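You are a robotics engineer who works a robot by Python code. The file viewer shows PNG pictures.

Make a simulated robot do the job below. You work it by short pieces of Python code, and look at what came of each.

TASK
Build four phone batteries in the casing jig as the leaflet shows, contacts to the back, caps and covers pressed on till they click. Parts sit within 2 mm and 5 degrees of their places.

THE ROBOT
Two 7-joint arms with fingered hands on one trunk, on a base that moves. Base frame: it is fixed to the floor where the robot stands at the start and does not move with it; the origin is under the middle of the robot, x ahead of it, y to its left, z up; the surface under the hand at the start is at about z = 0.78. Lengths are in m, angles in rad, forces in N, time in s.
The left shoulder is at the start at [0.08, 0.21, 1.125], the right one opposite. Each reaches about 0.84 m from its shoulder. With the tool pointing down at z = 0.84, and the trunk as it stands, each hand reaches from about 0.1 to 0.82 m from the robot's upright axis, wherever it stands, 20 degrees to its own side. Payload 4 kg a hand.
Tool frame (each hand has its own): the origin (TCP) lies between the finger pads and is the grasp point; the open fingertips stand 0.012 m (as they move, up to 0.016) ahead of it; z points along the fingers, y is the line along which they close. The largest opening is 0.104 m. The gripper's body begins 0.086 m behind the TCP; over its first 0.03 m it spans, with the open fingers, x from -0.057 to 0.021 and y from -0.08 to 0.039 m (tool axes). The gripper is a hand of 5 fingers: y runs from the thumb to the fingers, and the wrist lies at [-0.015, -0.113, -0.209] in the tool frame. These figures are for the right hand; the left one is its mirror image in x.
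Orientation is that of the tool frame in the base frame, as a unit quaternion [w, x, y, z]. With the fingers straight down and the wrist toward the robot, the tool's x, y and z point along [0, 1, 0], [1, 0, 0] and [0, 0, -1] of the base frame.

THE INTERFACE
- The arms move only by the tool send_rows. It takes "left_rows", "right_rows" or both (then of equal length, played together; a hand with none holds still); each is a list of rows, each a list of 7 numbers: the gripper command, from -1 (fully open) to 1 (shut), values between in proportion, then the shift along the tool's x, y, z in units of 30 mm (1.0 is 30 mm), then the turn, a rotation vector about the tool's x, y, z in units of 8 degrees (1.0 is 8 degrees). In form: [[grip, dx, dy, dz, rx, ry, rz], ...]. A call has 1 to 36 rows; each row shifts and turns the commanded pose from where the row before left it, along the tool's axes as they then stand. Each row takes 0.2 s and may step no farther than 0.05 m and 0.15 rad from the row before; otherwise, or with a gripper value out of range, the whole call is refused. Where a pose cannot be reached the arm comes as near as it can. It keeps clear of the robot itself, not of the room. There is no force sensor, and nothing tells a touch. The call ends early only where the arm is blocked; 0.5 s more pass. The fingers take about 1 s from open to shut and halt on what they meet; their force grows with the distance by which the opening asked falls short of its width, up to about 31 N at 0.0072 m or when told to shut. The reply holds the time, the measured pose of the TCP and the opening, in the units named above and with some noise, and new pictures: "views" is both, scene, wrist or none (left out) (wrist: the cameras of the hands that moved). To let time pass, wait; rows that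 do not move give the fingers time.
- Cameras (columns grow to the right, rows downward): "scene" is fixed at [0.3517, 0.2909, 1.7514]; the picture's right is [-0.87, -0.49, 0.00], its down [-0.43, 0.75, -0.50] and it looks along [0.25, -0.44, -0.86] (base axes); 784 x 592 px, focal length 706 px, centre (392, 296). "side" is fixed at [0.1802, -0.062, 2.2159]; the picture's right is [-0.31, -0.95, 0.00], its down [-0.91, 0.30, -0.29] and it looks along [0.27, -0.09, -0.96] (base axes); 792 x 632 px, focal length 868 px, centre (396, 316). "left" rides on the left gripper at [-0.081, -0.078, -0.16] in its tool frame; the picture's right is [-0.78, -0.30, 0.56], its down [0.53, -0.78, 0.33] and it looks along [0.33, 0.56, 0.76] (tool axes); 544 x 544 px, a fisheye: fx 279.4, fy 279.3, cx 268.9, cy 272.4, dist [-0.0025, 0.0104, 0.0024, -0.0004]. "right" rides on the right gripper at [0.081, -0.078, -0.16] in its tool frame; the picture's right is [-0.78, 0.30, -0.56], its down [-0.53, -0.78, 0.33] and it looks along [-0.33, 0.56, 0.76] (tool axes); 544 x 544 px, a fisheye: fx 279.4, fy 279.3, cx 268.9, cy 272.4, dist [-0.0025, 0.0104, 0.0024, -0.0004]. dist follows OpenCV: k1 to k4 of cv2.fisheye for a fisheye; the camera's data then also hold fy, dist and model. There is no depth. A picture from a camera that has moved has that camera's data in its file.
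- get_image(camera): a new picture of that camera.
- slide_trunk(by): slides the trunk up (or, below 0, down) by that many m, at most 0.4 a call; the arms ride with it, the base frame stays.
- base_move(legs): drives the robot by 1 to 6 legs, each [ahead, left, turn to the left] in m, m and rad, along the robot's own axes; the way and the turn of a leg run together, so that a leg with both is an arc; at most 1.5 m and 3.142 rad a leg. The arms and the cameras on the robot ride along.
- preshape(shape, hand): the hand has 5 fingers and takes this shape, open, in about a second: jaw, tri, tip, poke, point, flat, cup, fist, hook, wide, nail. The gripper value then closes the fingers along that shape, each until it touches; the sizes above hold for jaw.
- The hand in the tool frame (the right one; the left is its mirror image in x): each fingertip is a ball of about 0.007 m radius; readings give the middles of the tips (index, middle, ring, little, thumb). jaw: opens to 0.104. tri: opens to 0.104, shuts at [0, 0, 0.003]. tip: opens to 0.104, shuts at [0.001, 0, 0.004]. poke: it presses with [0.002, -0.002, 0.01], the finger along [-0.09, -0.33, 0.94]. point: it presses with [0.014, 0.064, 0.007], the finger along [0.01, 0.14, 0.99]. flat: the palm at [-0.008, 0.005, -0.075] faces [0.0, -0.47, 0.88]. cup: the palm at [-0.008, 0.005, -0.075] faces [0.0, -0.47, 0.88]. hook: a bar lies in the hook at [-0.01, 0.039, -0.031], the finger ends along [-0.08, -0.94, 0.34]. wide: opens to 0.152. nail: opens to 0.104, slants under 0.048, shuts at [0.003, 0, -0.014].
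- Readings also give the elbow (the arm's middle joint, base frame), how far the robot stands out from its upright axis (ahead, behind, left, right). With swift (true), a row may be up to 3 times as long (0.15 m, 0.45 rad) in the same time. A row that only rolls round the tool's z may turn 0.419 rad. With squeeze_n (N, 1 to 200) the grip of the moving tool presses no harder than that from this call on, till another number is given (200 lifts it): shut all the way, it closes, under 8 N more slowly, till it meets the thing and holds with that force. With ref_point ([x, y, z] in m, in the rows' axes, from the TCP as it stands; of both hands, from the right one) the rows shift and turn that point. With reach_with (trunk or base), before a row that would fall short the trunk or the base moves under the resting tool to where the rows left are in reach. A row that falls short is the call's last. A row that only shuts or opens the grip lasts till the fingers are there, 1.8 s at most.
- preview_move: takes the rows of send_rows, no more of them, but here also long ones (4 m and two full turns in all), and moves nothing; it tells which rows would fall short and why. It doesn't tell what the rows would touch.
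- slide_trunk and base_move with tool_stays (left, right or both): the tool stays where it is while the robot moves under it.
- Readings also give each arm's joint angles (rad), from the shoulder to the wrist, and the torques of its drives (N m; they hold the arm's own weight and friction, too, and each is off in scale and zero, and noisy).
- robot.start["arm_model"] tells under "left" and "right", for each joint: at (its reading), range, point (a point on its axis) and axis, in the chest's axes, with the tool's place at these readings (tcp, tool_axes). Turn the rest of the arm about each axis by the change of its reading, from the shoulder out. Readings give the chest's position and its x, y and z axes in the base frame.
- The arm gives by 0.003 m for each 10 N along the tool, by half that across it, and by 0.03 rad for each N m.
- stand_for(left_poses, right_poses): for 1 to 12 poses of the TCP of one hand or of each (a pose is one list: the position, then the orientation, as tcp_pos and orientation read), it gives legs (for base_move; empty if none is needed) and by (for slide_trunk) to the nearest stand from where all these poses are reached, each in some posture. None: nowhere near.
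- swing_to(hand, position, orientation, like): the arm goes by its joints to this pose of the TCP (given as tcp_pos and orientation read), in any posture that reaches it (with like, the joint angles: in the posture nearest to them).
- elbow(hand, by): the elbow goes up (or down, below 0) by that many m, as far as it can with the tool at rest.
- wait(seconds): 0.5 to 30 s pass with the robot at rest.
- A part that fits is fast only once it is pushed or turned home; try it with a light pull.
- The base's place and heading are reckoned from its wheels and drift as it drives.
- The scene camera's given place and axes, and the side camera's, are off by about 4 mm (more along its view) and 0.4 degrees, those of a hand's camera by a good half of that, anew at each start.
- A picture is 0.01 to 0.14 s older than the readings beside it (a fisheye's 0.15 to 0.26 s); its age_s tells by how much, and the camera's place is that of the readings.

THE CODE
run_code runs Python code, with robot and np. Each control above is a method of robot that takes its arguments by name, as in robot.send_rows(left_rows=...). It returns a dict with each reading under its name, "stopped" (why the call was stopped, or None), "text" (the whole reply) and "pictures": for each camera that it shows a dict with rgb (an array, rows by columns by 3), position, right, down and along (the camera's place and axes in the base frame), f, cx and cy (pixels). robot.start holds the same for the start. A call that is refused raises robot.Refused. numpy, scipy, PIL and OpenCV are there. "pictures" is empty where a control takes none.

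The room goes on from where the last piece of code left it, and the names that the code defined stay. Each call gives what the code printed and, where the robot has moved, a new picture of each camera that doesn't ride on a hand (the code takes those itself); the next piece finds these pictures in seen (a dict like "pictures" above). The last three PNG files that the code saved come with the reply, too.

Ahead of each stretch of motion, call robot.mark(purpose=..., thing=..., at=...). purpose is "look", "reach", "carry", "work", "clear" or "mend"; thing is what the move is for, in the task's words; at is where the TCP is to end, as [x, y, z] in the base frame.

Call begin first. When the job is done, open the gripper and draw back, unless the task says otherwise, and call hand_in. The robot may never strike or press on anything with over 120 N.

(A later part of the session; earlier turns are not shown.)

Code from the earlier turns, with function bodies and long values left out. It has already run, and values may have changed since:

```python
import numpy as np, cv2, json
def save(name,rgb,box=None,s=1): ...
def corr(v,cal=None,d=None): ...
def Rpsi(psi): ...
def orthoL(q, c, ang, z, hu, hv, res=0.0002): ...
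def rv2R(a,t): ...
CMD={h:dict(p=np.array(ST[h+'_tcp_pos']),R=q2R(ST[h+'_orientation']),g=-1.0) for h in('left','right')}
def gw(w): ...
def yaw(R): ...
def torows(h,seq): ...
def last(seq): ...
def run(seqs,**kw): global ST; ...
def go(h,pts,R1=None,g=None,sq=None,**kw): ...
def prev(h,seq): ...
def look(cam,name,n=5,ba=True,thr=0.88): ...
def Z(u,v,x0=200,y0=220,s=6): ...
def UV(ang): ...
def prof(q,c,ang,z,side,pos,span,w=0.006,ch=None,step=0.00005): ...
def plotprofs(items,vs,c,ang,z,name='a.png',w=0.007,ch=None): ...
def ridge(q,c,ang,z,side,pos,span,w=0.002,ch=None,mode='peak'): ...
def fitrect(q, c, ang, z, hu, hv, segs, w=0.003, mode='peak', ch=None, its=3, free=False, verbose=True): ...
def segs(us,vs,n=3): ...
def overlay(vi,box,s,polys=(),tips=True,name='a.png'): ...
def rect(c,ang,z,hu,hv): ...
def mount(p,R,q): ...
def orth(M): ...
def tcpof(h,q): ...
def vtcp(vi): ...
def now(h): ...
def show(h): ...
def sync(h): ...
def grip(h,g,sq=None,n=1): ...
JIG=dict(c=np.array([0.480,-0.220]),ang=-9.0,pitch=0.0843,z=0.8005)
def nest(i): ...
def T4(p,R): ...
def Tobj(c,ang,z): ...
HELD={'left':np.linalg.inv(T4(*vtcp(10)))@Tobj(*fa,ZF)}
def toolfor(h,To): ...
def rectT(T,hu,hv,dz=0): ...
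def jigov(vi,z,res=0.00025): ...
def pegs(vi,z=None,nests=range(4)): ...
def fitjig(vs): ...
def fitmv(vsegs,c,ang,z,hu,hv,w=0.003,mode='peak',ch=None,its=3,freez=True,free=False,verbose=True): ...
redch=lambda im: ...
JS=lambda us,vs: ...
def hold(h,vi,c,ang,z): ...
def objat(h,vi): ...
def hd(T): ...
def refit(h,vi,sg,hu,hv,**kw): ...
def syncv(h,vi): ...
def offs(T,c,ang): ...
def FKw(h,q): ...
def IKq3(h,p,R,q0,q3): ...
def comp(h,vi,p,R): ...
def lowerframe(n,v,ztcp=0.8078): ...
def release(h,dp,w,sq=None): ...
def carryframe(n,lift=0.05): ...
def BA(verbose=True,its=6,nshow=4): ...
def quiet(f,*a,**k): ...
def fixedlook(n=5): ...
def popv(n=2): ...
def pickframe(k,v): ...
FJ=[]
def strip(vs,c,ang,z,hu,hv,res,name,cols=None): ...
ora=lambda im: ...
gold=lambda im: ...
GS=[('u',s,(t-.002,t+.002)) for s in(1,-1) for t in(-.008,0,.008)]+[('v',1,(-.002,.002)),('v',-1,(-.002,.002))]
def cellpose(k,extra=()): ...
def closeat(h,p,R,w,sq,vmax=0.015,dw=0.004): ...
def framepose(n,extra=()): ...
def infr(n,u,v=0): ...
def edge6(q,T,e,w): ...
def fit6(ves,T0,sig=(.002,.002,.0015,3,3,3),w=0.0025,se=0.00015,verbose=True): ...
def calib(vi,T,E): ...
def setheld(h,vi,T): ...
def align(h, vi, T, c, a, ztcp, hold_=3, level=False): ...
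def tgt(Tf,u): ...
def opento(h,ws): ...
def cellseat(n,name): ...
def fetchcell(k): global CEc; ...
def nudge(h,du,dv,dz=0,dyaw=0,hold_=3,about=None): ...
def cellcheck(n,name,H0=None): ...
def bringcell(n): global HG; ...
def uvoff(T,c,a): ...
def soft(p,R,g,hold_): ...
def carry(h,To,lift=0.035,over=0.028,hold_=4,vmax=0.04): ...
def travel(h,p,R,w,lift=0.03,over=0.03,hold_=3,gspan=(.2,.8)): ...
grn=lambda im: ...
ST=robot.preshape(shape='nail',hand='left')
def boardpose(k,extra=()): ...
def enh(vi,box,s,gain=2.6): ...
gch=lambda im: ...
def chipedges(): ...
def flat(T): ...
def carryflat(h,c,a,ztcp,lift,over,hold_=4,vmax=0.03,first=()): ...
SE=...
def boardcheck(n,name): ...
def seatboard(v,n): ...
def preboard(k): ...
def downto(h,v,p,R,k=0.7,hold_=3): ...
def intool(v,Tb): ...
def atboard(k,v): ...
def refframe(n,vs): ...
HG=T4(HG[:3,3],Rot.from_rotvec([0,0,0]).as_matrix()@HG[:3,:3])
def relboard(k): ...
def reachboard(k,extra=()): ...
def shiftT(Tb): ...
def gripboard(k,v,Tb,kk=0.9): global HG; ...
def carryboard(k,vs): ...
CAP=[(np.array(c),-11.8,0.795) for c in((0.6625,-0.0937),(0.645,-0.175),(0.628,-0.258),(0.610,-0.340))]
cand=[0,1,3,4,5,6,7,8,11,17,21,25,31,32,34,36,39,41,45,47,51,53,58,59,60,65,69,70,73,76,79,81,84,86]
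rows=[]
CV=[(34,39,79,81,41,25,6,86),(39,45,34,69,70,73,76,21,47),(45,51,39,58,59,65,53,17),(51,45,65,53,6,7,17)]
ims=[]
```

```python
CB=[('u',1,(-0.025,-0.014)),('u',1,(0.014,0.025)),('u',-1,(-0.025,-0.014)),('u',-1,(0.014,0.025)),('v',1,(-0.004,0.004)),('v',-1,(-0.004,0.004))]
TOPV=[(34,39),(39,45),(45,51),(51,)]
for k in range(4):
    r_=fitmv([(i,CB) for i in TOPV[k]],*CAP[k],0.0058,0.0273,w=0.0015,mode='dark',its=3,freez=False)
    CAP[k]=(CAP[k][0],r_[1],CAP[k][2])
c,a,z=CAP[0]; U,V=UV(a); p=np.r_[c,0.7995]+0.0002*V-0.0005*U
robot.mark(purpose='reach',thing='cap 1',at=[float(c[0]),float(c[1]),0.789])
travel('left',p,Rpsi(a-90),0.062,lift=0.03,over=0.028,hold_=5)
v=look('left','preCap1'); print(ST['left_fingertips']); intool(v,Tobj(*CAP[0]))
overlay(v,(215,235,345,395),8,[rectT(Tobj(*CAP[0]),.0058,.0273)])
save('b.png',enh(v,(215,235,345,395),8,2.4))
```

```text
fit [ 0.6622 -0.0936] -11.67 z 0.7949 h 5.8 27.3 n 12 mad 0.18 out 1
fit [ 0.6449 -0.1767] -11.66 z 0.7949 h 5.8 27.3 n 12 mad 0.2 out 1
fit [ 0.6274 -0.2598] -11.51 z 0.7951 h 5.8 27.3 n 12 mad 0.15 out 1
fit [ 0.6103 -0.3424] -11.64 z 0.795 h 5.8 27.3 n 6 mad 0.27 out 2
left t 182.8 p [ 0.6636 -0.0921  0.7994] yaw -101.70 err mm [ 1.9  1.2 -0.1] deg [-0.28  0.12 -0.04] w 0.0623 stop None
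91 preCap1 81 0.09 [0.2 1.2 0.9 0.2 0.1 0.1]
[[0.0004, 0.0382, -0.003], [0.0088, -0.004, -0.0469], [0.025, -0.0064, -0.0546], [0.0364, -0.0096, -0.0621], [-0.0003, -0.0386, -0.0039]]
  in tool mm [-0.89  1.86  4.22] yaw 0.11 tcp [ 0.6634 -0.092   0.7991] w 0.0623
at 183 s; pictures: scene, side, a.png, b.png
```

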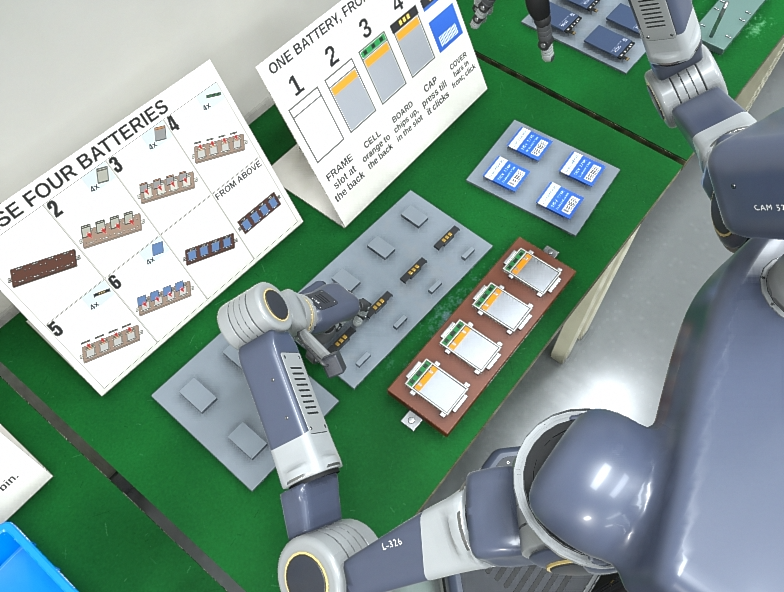

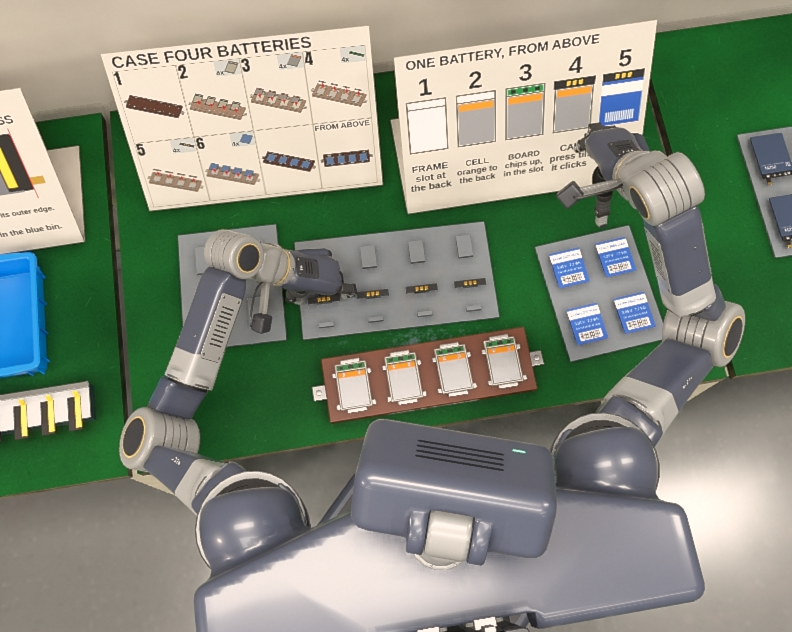

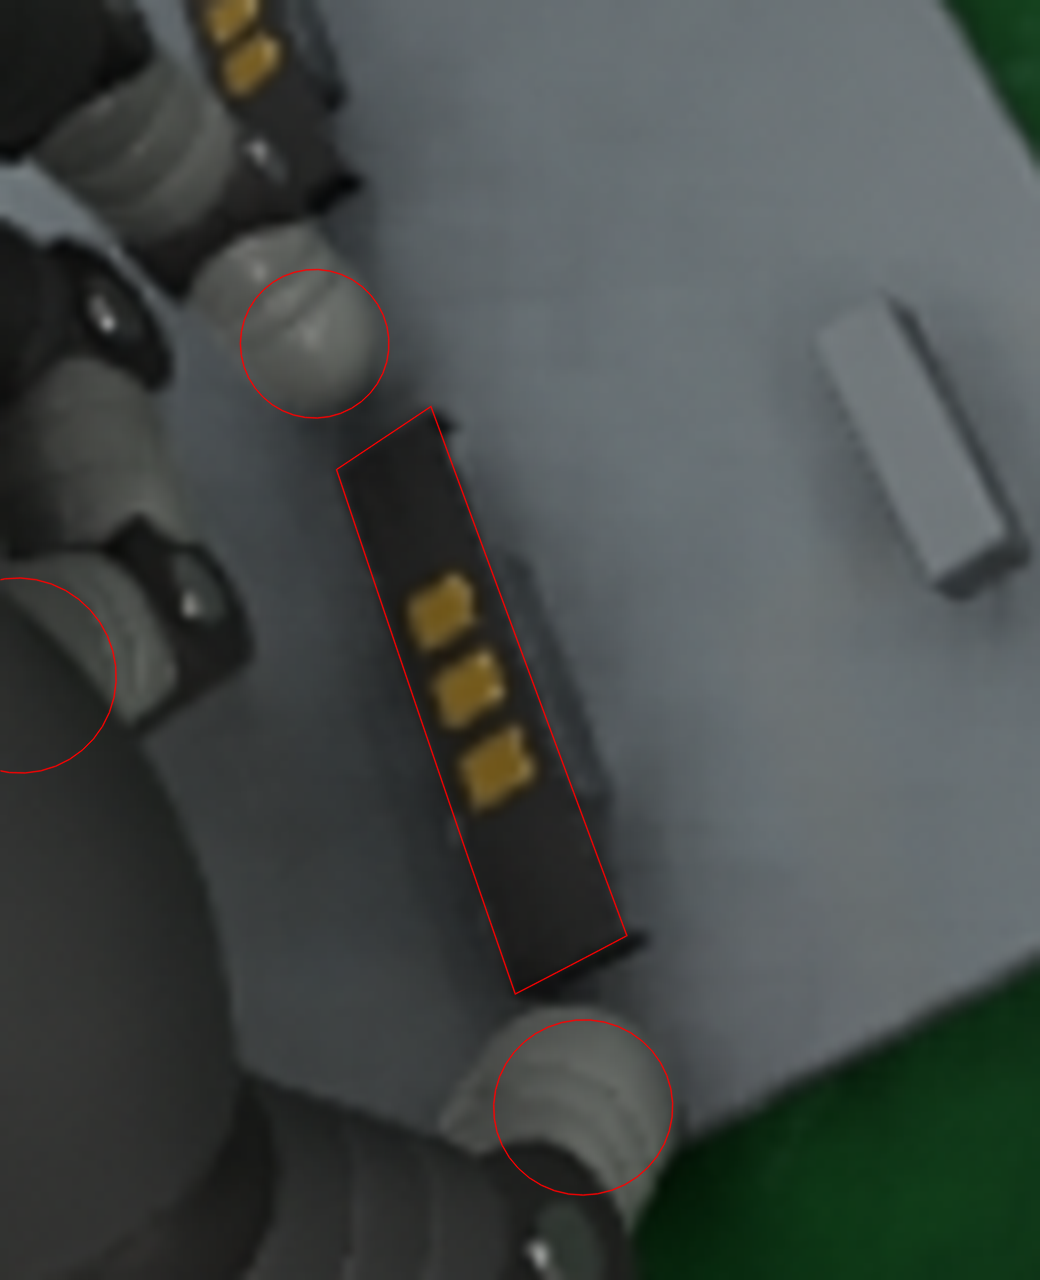

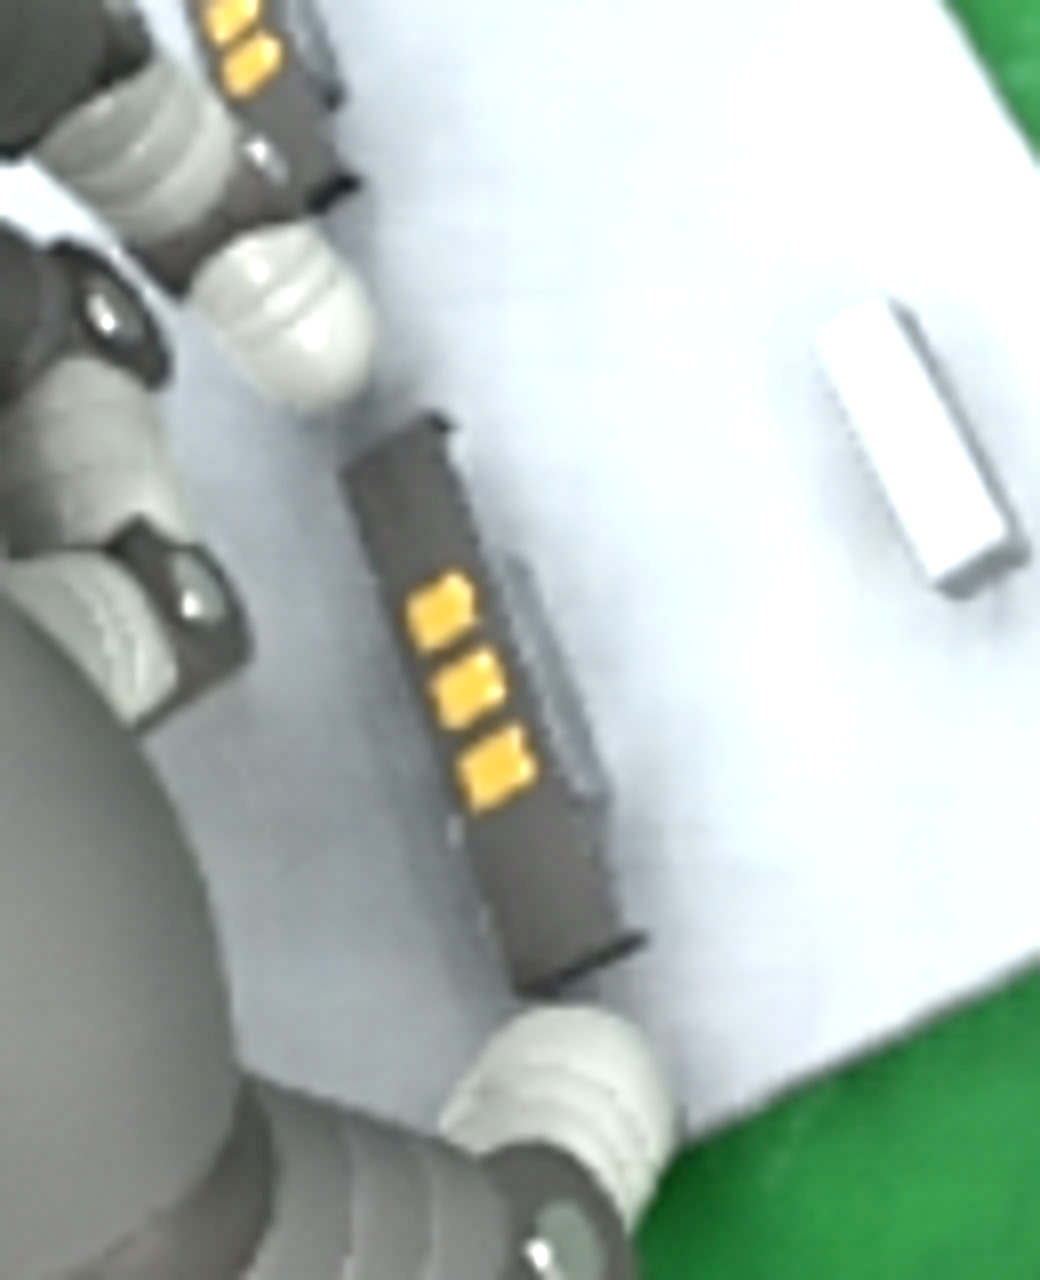

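```python
def gripcap(k,v,zt=0.7874,kk=0.9,sq=3):
    global HG
    Tb=Tobj(*CAP[k]); pm,Rm=vtcp(v); d=np.r_[(Tb@T4([0,0.001,0],np.eye(3)))[:2,3],zt]-pm; d[:2]*=kk; c=CMD['left']; p=c['p']+d; R=c['R']; h=-d[2]
    seq=[(p+[0,0,0.0085],R,gw(0.062))] if h>0.01 else []
    seq+=[(p+[0,0,0.0055],R,gw(0.062))]*(2 if h>0.007 else 1)+[(p+[0,0,0.0035],R,gw(0.0585)),(p+[0,0,0.0015],R,gw(0.0585)),(p,R,gw(0.0585)),(p,R,gw(0.055)),(p,R,gw(0.0515))]+[(p,R,gw(0.047))]*4
    run({'left':seq},squeeze_n=sq)
    return look('left','gripCap%d'%(k+1))
# edge set of a cap, calibrated in the picture before the grip
CPE=[('v',s_*p_,(-0.002,0.002),('down' if (s_>0)==(j%2==0) else 'up'),gold,0.0002) for s_ in(1,-1) for j,p_ in enumerate((0.0107,0.0053,0.0027))]
CPE+=[('u',s_*0.0034,(c_-0.0018,c_+0.0018),'down' if s_>0 else 'up',gold,0.0002) for s_ in(1,-1) for c_ in(-0.008,0,0.008)]
Tb=fit6([(v,CPE)],Tobj(*CAP[0]),sig=(.0005,.0005,.00005,.02,.02,.05),se=0.0001)
CPEc=calib(v,Tb,CPE); print([(e[0],round(e[1]*1e3,2)) for e in CPEc])
v=gripcap(0,v); print(ST['left_fingertips'])
T=fit6([(v,CPEc)],Tb,sig=(.0008,.0015,.0003,1,1,1),se=0.0001); HG=intool(v,T); HELD['left']=HG
overlay(v,(215,235,345,395),8,[rectT(T,.0058,.0273)])
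save('b.png',enh(v,(215,235,345,395),8,2.4))
```

```text
fit6 d mm [ 0.16  0.1  -0.  ] deg [ 0.    0.   -0.01] res [ 0.   0.1 -0.2  0.1 -0.1  0.  -0.3 -0.2  0.   0.1  0.2  0.1]
[('v', np.float64(10.7)), ('v', np.float64(5.35)), ('v', np.float64(2.55)), ('v', np.float64(-10.6)), ('v', np.float64(-5.4)), ('v', np.float64(-2.65)), ('u', np.float64(3.1)), ('u', np.float64(3.15)), ('u', np.float64(3.45)), ('u', np.float64(-3.35)), ('u', np.float64(-3.15)), ('u', np.float64(-3.3))]
left t 185.6 p [ 0.6614 -0.093   0.7878] yaw -101.71 err mm [0.6 1.  0.1] deg [-0.28  0.11 -0.05] w 0.056 stop None
92 gripCap1 70 0.08 [ 0.2  1.   0.7 -0.1  0.2  0.3]
[[-0.0001, 0.0339, -0.0081], [0.007, -0.004, -0.0531], [0.0248, -0.0056, -0.0608], [0.0367, -0.0073, -0.0665], [-0.0001, -0.0341, -0.0094]]
  fit6 d mm [-0.04 -0.33 -0.01] deg [-0.73  0.47  0.26] res [-0.1  0.1  0.  -0.2  0.   0.1 -0.   0.2 -0.2  0.1 -0.2  0.2]
  in tool mm [ 0.89  0.72 -7.4 ] yaw 0.35 tcp [ 0.6615 -0.093   0.7875] w 0.056
at 186 s; pictures: scene, side, a.png, b.png
```

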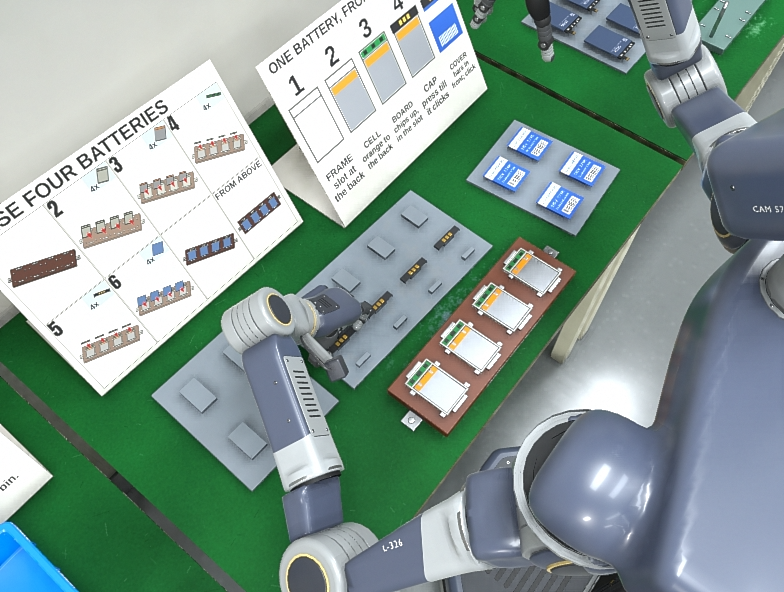

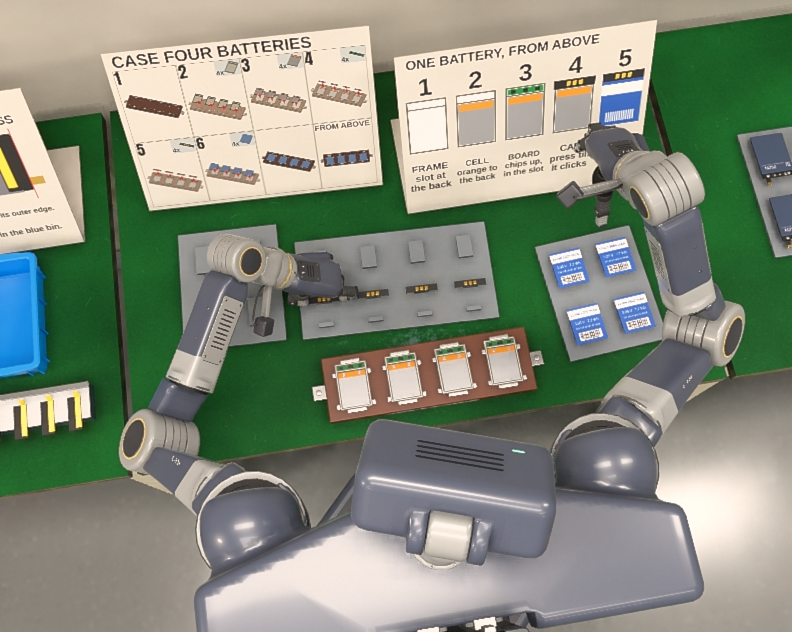

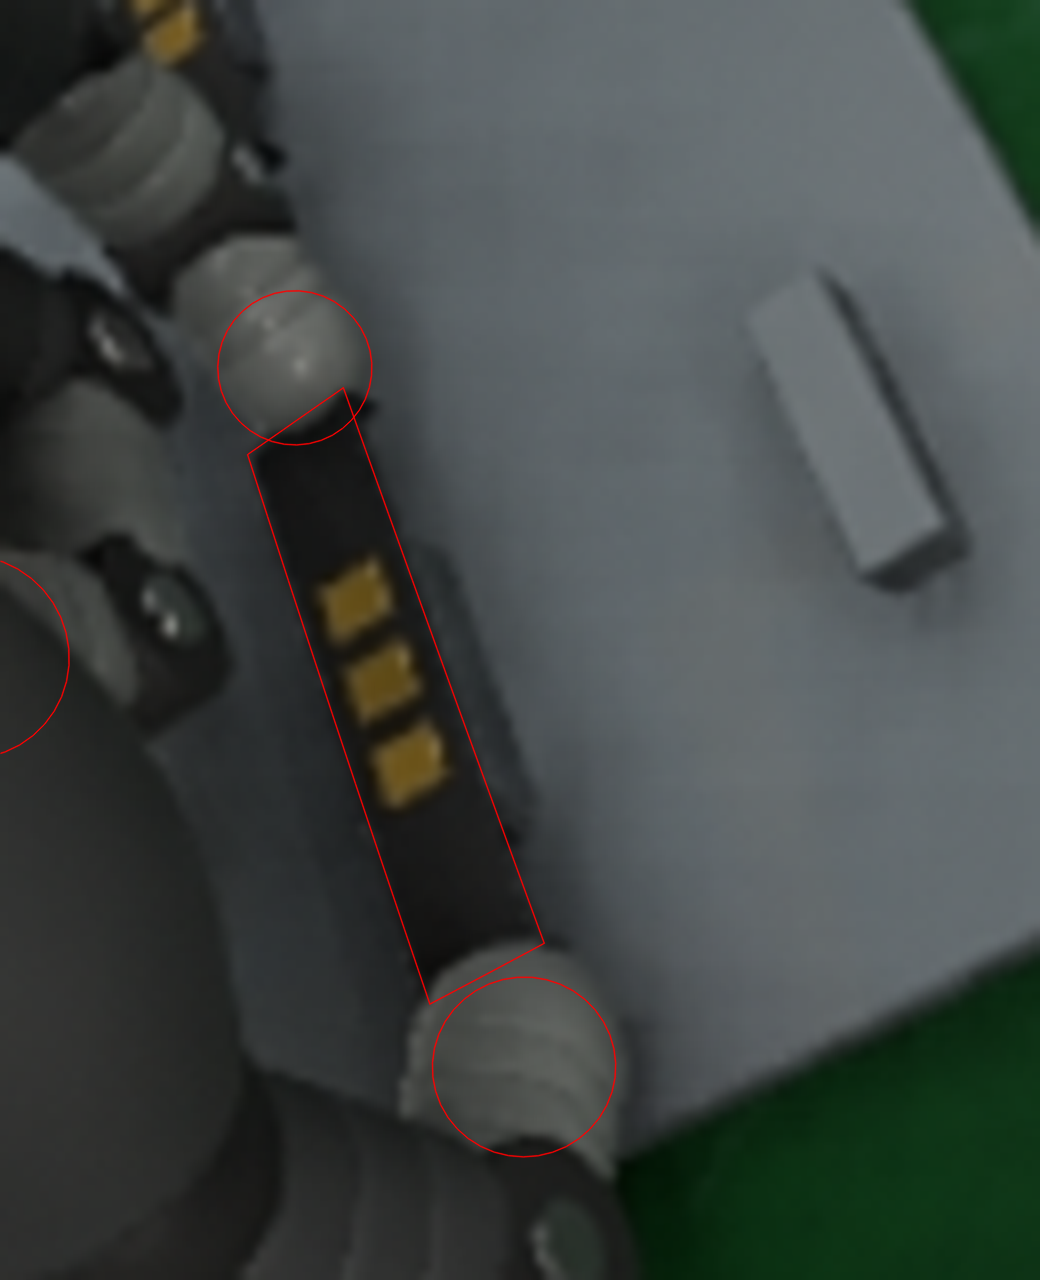

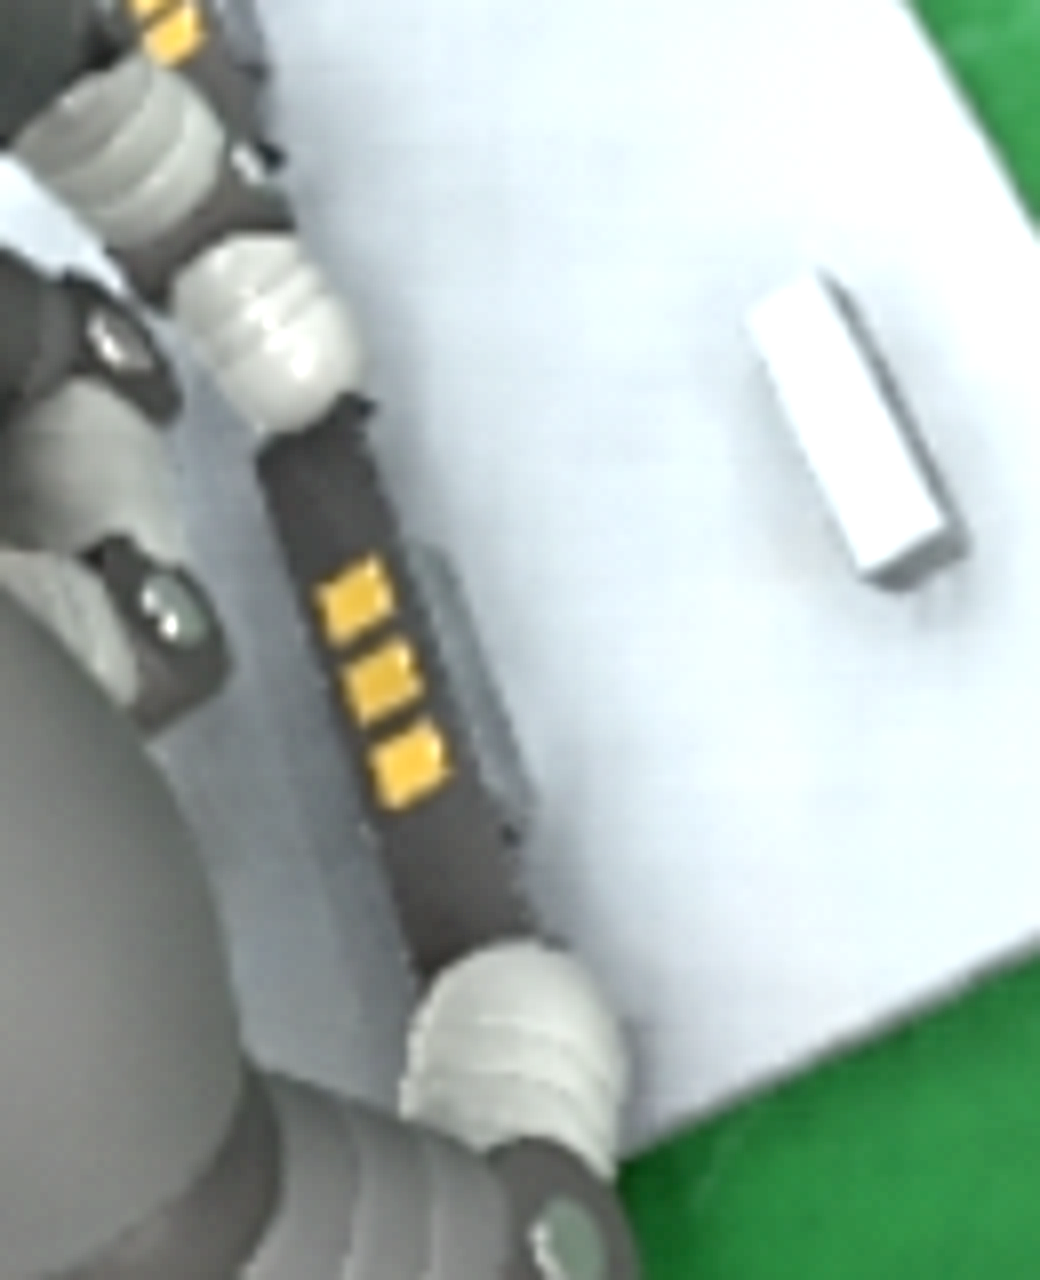

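```python
UC=0.0326
refframe(0,(86,87,89,90))
c,a,z=infr(0,UC)
robot.mark(purpose='carry',thing='cap 1',at=[float(c[0]),float(c[1]),0.797])
p0=CMD['left']['p'];R0=CMD['left']['R'];g0=CMD['left']['g']
run({'left':[(p0+[0,0,z_],R0,g0) for z_ in(0.0012,0.0028,0.0045,0.006,0.006,0.006,0.006)]})
v=look('left','liftCap1'); print(ST['left_fingertips'])
CSIG=(.0003,.0008,.0015,3,8,.6)
T=fit6([(v,CPEc)],T4(*vtcp(v))@HG,sig=CSIG,se=0.0001); intool(v,T)
overlay(v,(215,235,345,395),8,[rectT(T,.0058,.0273)])
save('b.png',enh(v,(215,235,345,395),8,2.4))
```

```text
fit6 d mm [-0.26  0.13 -0.05] deg [0.   0.   0.21] res [-0.1 -0.  -0.1  0.   0.   0.   0.1  0.   0.1  0.2  0.1 -0.  -0.  -0.1 -0.  -0.  -0.   0.   0.1  0.1  0.2  0.1 -0.1 -0.  -0.2 -0.  -0.  -0.   0.1  0.   0.   0.2  0.1 -0.   0.  -0.1  0.   0.  -0.
  0.   0.   0.   0.2  0.2]
0 (array([ 0.50034635, -0.09537654]), np.float64(-9.280785506662498), np.float64(0.8020512522561343))
left t 187.1 p [ 0.6615 -0.0916  0.7939] yaw -101.65 err mm [0.7 2.3 0.1] deg [-0.16  0.14  0.02] w 0.056 stop None
93 liftCap1 75 0.08 [ 2.2 -0.   1.5 -0.  -0.3  0.7]
[[-0.0001, 0.0339, -0.0081], [0.007, -0.004, -0.0531], [0.0248, -0.0056, -0.0608], [0.037, -0.0073, -0.067], [-0.0001, -0.0341, -0.0094]]
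  fit6 d mm [ 0.04 -0.06 -0.01] deg [ 0.07  2.41 -0.01] res [-0.2  0.   0.  -0.1  0.   0.1  0.   0.2 -0.2 -0.1 -0.1  0.1]
  in tool mm [ 0.92  0.77 -7.38] yaw 0.31 tcp [ 0.6612 -0.0926  0.7936] w 0.056
at 187 s; pictures: scene, side, a.png, b.png
```

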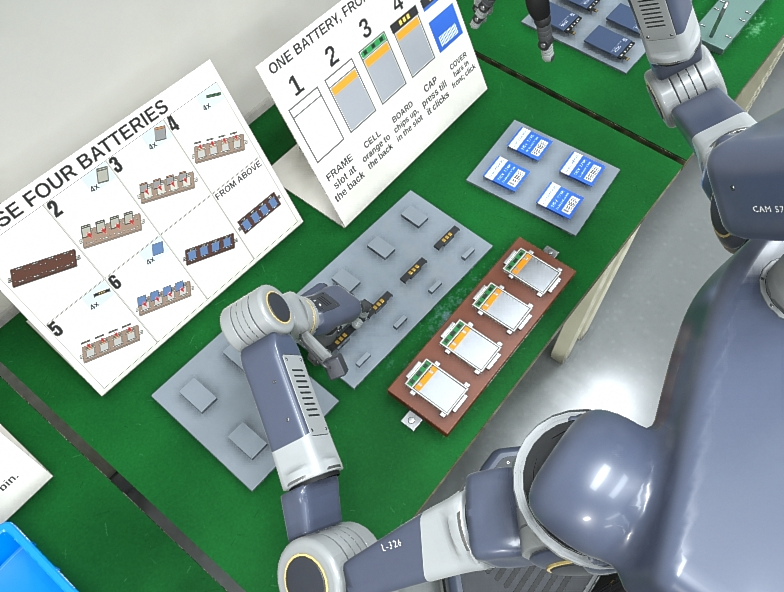

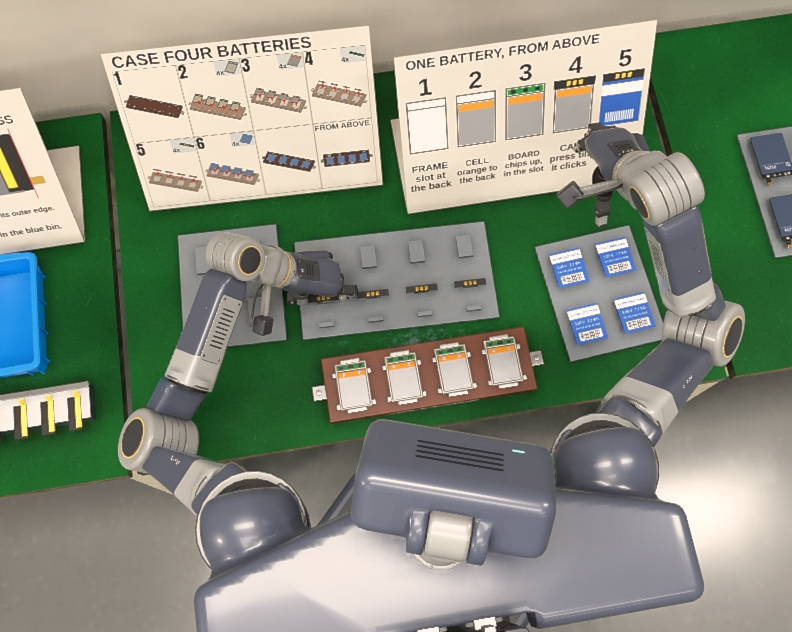

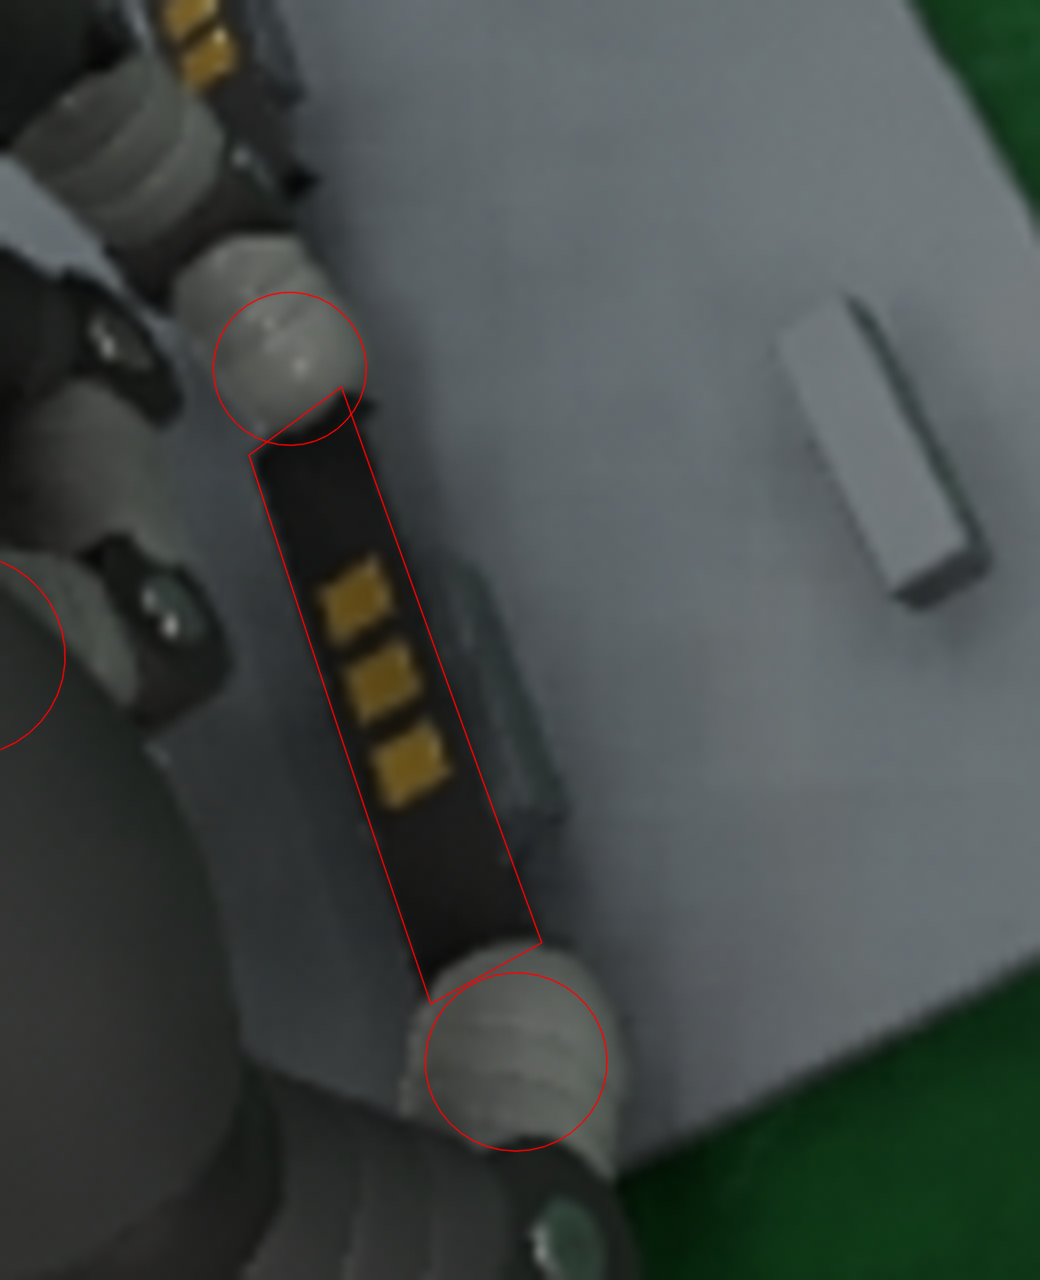

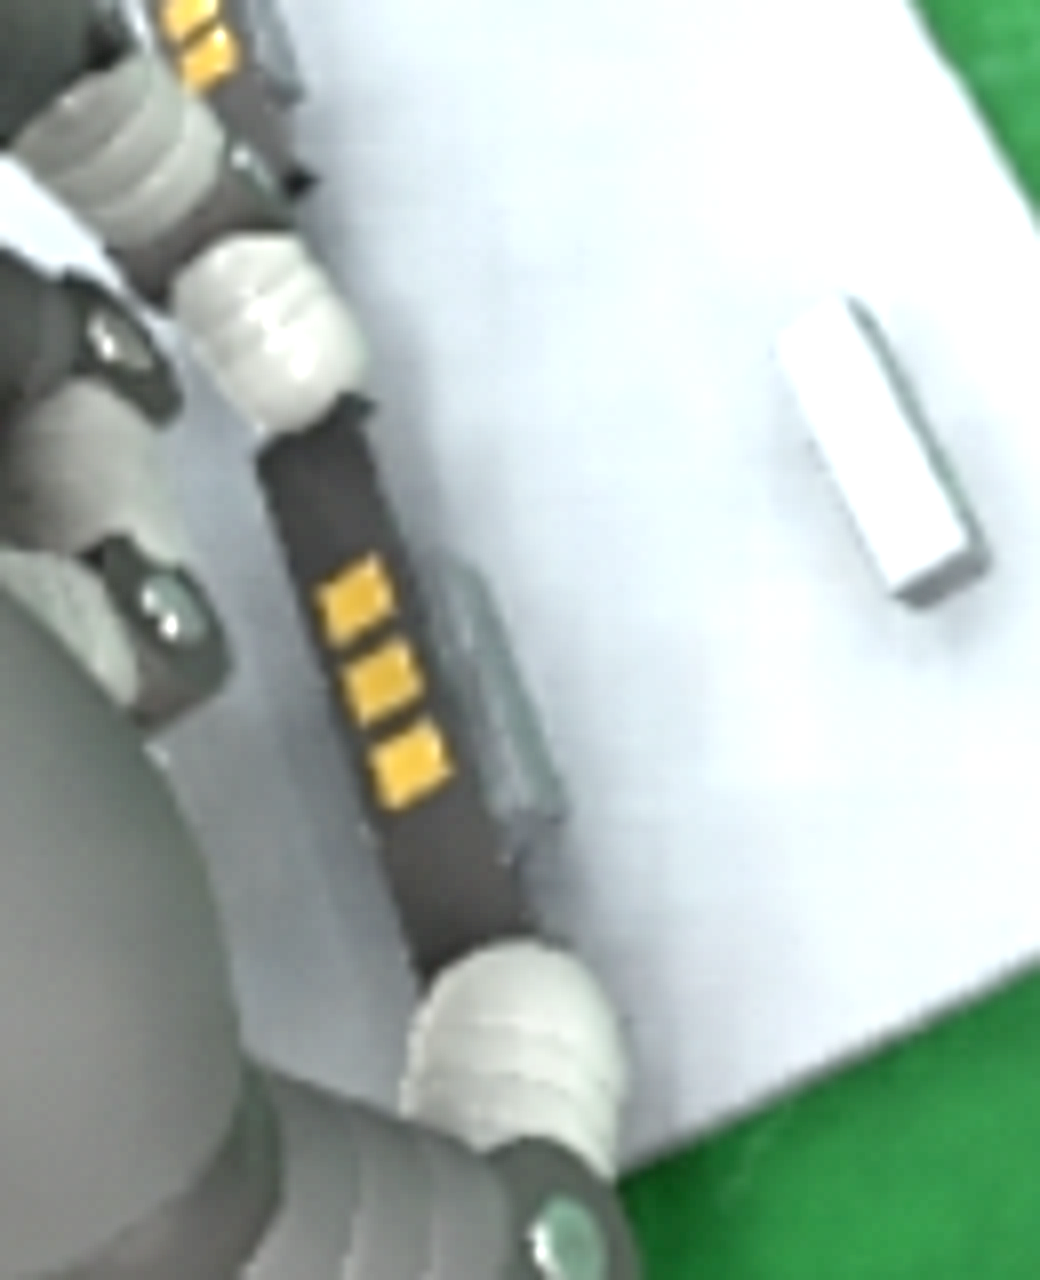

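```python
SEc=[e for e in SE if not(e[0]=='u' and e[1]>0)]+[('u',0.0265,(-0.02,-0.008),'peak',None),('u',0.0265,(-0.008,0.004),'peak',None),('u',0.0265,(0.004,0.016),'peak',None)]
def capcheck(n,name,E=None):
    v=look('left',name); T=fit6([(v,CPEc)],T4(*vtcp(v))@HG,sig=CSIG,se=0.0001); setheld('left',v,T)
    Tf=fit6([(v,E or SE)],Tobj(*FJ[n]),sig=(.0006,.0006,.00005,.01,.01,.3)); offs(T,*tgt(Tf,UC)); print('  tcp',vtcp(v)[0].round(4),'cmd',CMD['left']['p'].round(4),'w',ST['left_gripper_width'])
    overlay(v,(220,250,340,390),9,[rectT(T,.0058,.0273),rectT(Tf,.0383,.0258)],tips=False)
    save('b.png',enh(v,(220,250,340,390),9,1.8))
    return v,T,Tf
carryflat('left',c-np.array([0.0004,0.0012]),a,0.8030,0.024,0.02,hold_=7)
v,T,Tf=capcheck(0,'hovCap1')
```

```text
left t 190.6 p [ 0.5318 -0.1002  0.8038] yaw -99.49 err mm [0.5 0.8 0.8] deg [-0.2   0.24  0.14] w 0.056 stop None
94 hovCap1 69 0.09 [-0.4  1.3  0.2 -0.8  0.   0.2]
  fit6 d mm [ 0.06  0.01 -0.2 ] deg [0.25 2.87 0.19] res [-0.2  0.1  0.1 -0.  -0.1  0.1  0.   0.2 -0.2  0.  -0.2  0.1]
  fit6 d mm [-0.01 -0.01 -0.01] deg [0. 0. 0.] res [-0.2 -0.  -0.  -0.  -0.1 -0.   0.   0.   0.   0.1  0.1]
  off u,v mm 0.76 -0.56 deg 0.28 z 0.8112 tilt [ 3.53 -0.16]
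  tcp [ 0.5323 -0.1005  0.804 ] cmd [ 0.5314 -0.101   0.803 ] w 0.056
at 191 s; pictures: scene, side, a.png, b.png
```

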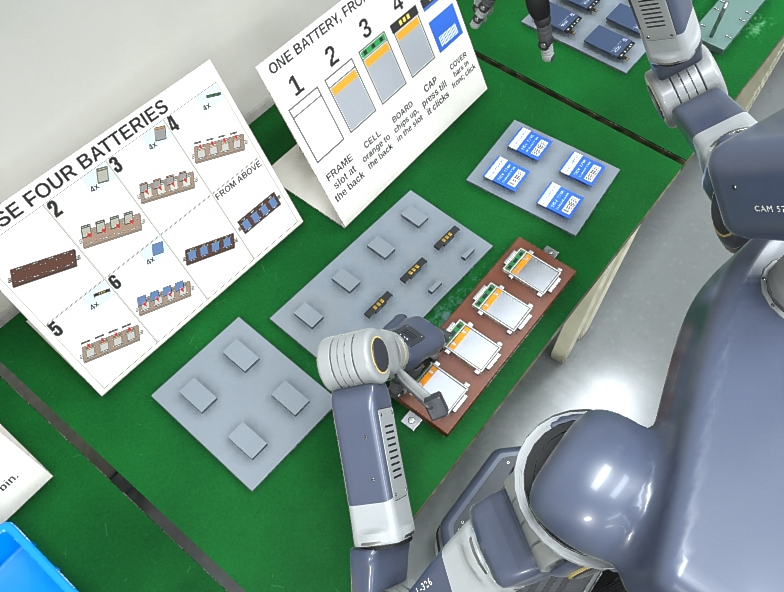

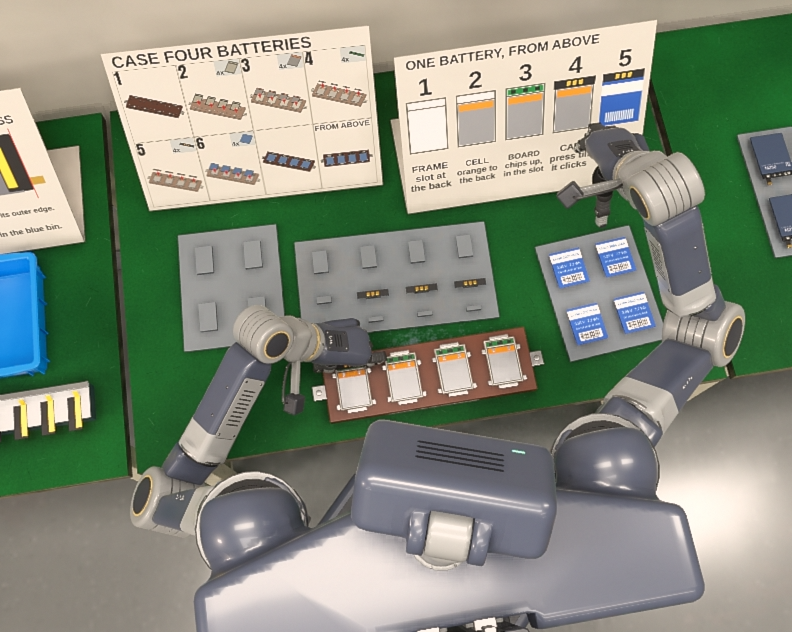

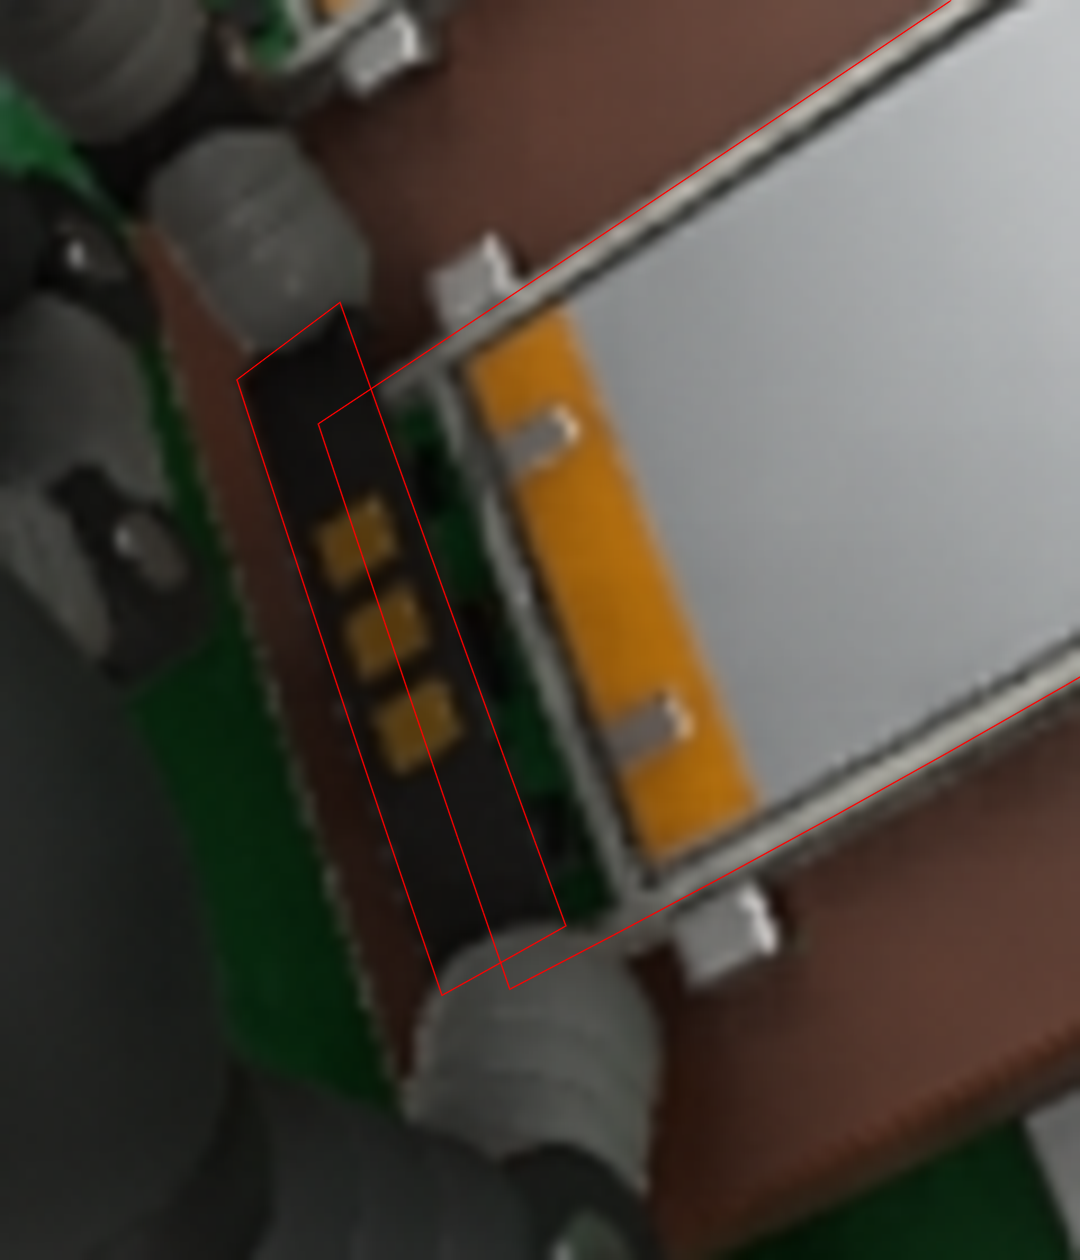

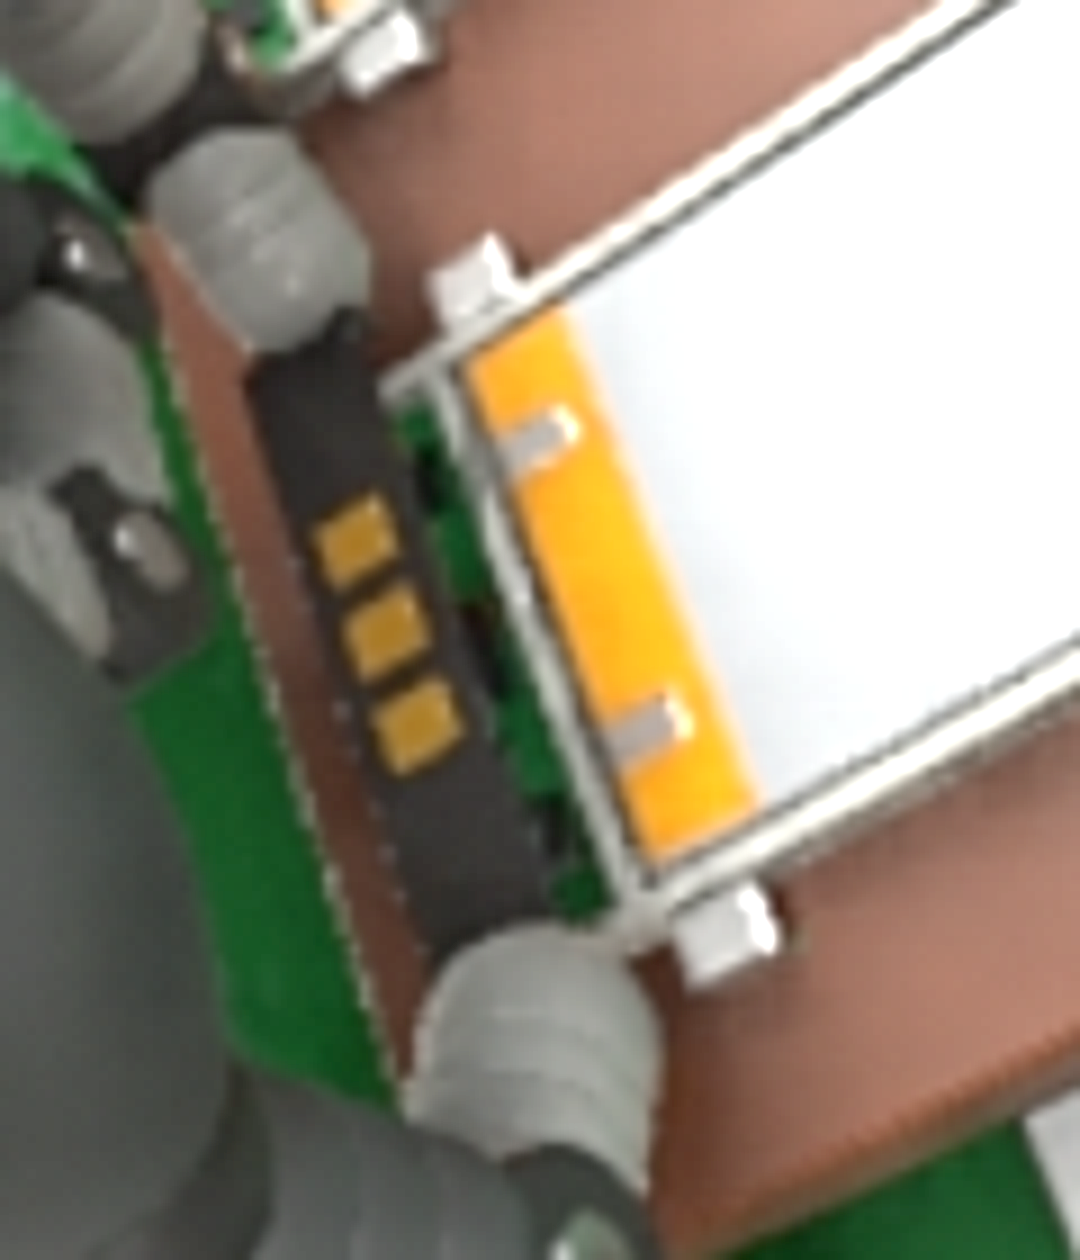

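```python
def glide(h,du,dv,dz,dyaw=0,fr=(.45,.85),hold_=5):
    U,V=UV(JIG['ang']); c=CMD[h]; d=du*U+dv*V; R=rv2R([0,0,1],np.radians(dyaw))@c['R']
    fr=[f for f in fr if abs(dz)*(1-f)>0.00105]
    run({h:[(c['p']+d+[0,0,dz*f],R,c['g']) for f in fr]+[(c['p']+d+[0,0,dz],R,c['g'])]*hold_})
glide('left',-0.0005,0.0005,-0.0033,-0.15)
v,T,Tf=capcheck(0,'lowCap1')
```

```text
left t 191.9 p [ 0.5312 -0.0989  0.8008] yaw -99.52 err mm [0.3 1.5 1.1] deg [-0.16  0.33  0.26] w 0.056 stop None
95 lowCap1 66 0.07 [-0.1 -0.3  0.3 -0.6 -0.2  0.3]
  fit6 d mm [ 0.06  0.03 -0.09] deg [0.35 1.57 0.16] res [-0.1  0.1  0.   0.  -0.1  0.1  0.   0.2 -0.4 -0.  -0.2  0.2]
  fit6 d mm [-0.07  0.1  -0.02] deg [0.   0.   0.01] res [-0.  -0.1 -0.2 -0.  -0.  -0.   0.1  0.1  0.   0.2  0.1]
  off u,v mm -0.03 0.21 deg 0.25 z 0.8083 tilt [ 2.26 -0.03]
  tcp [ 0.5316 -0.0995  0.801 ] cmd [ 0.531  -0.1004  0.7997] w 0.056
at 192 s; pictures: scene, side, a.png, b.png
```

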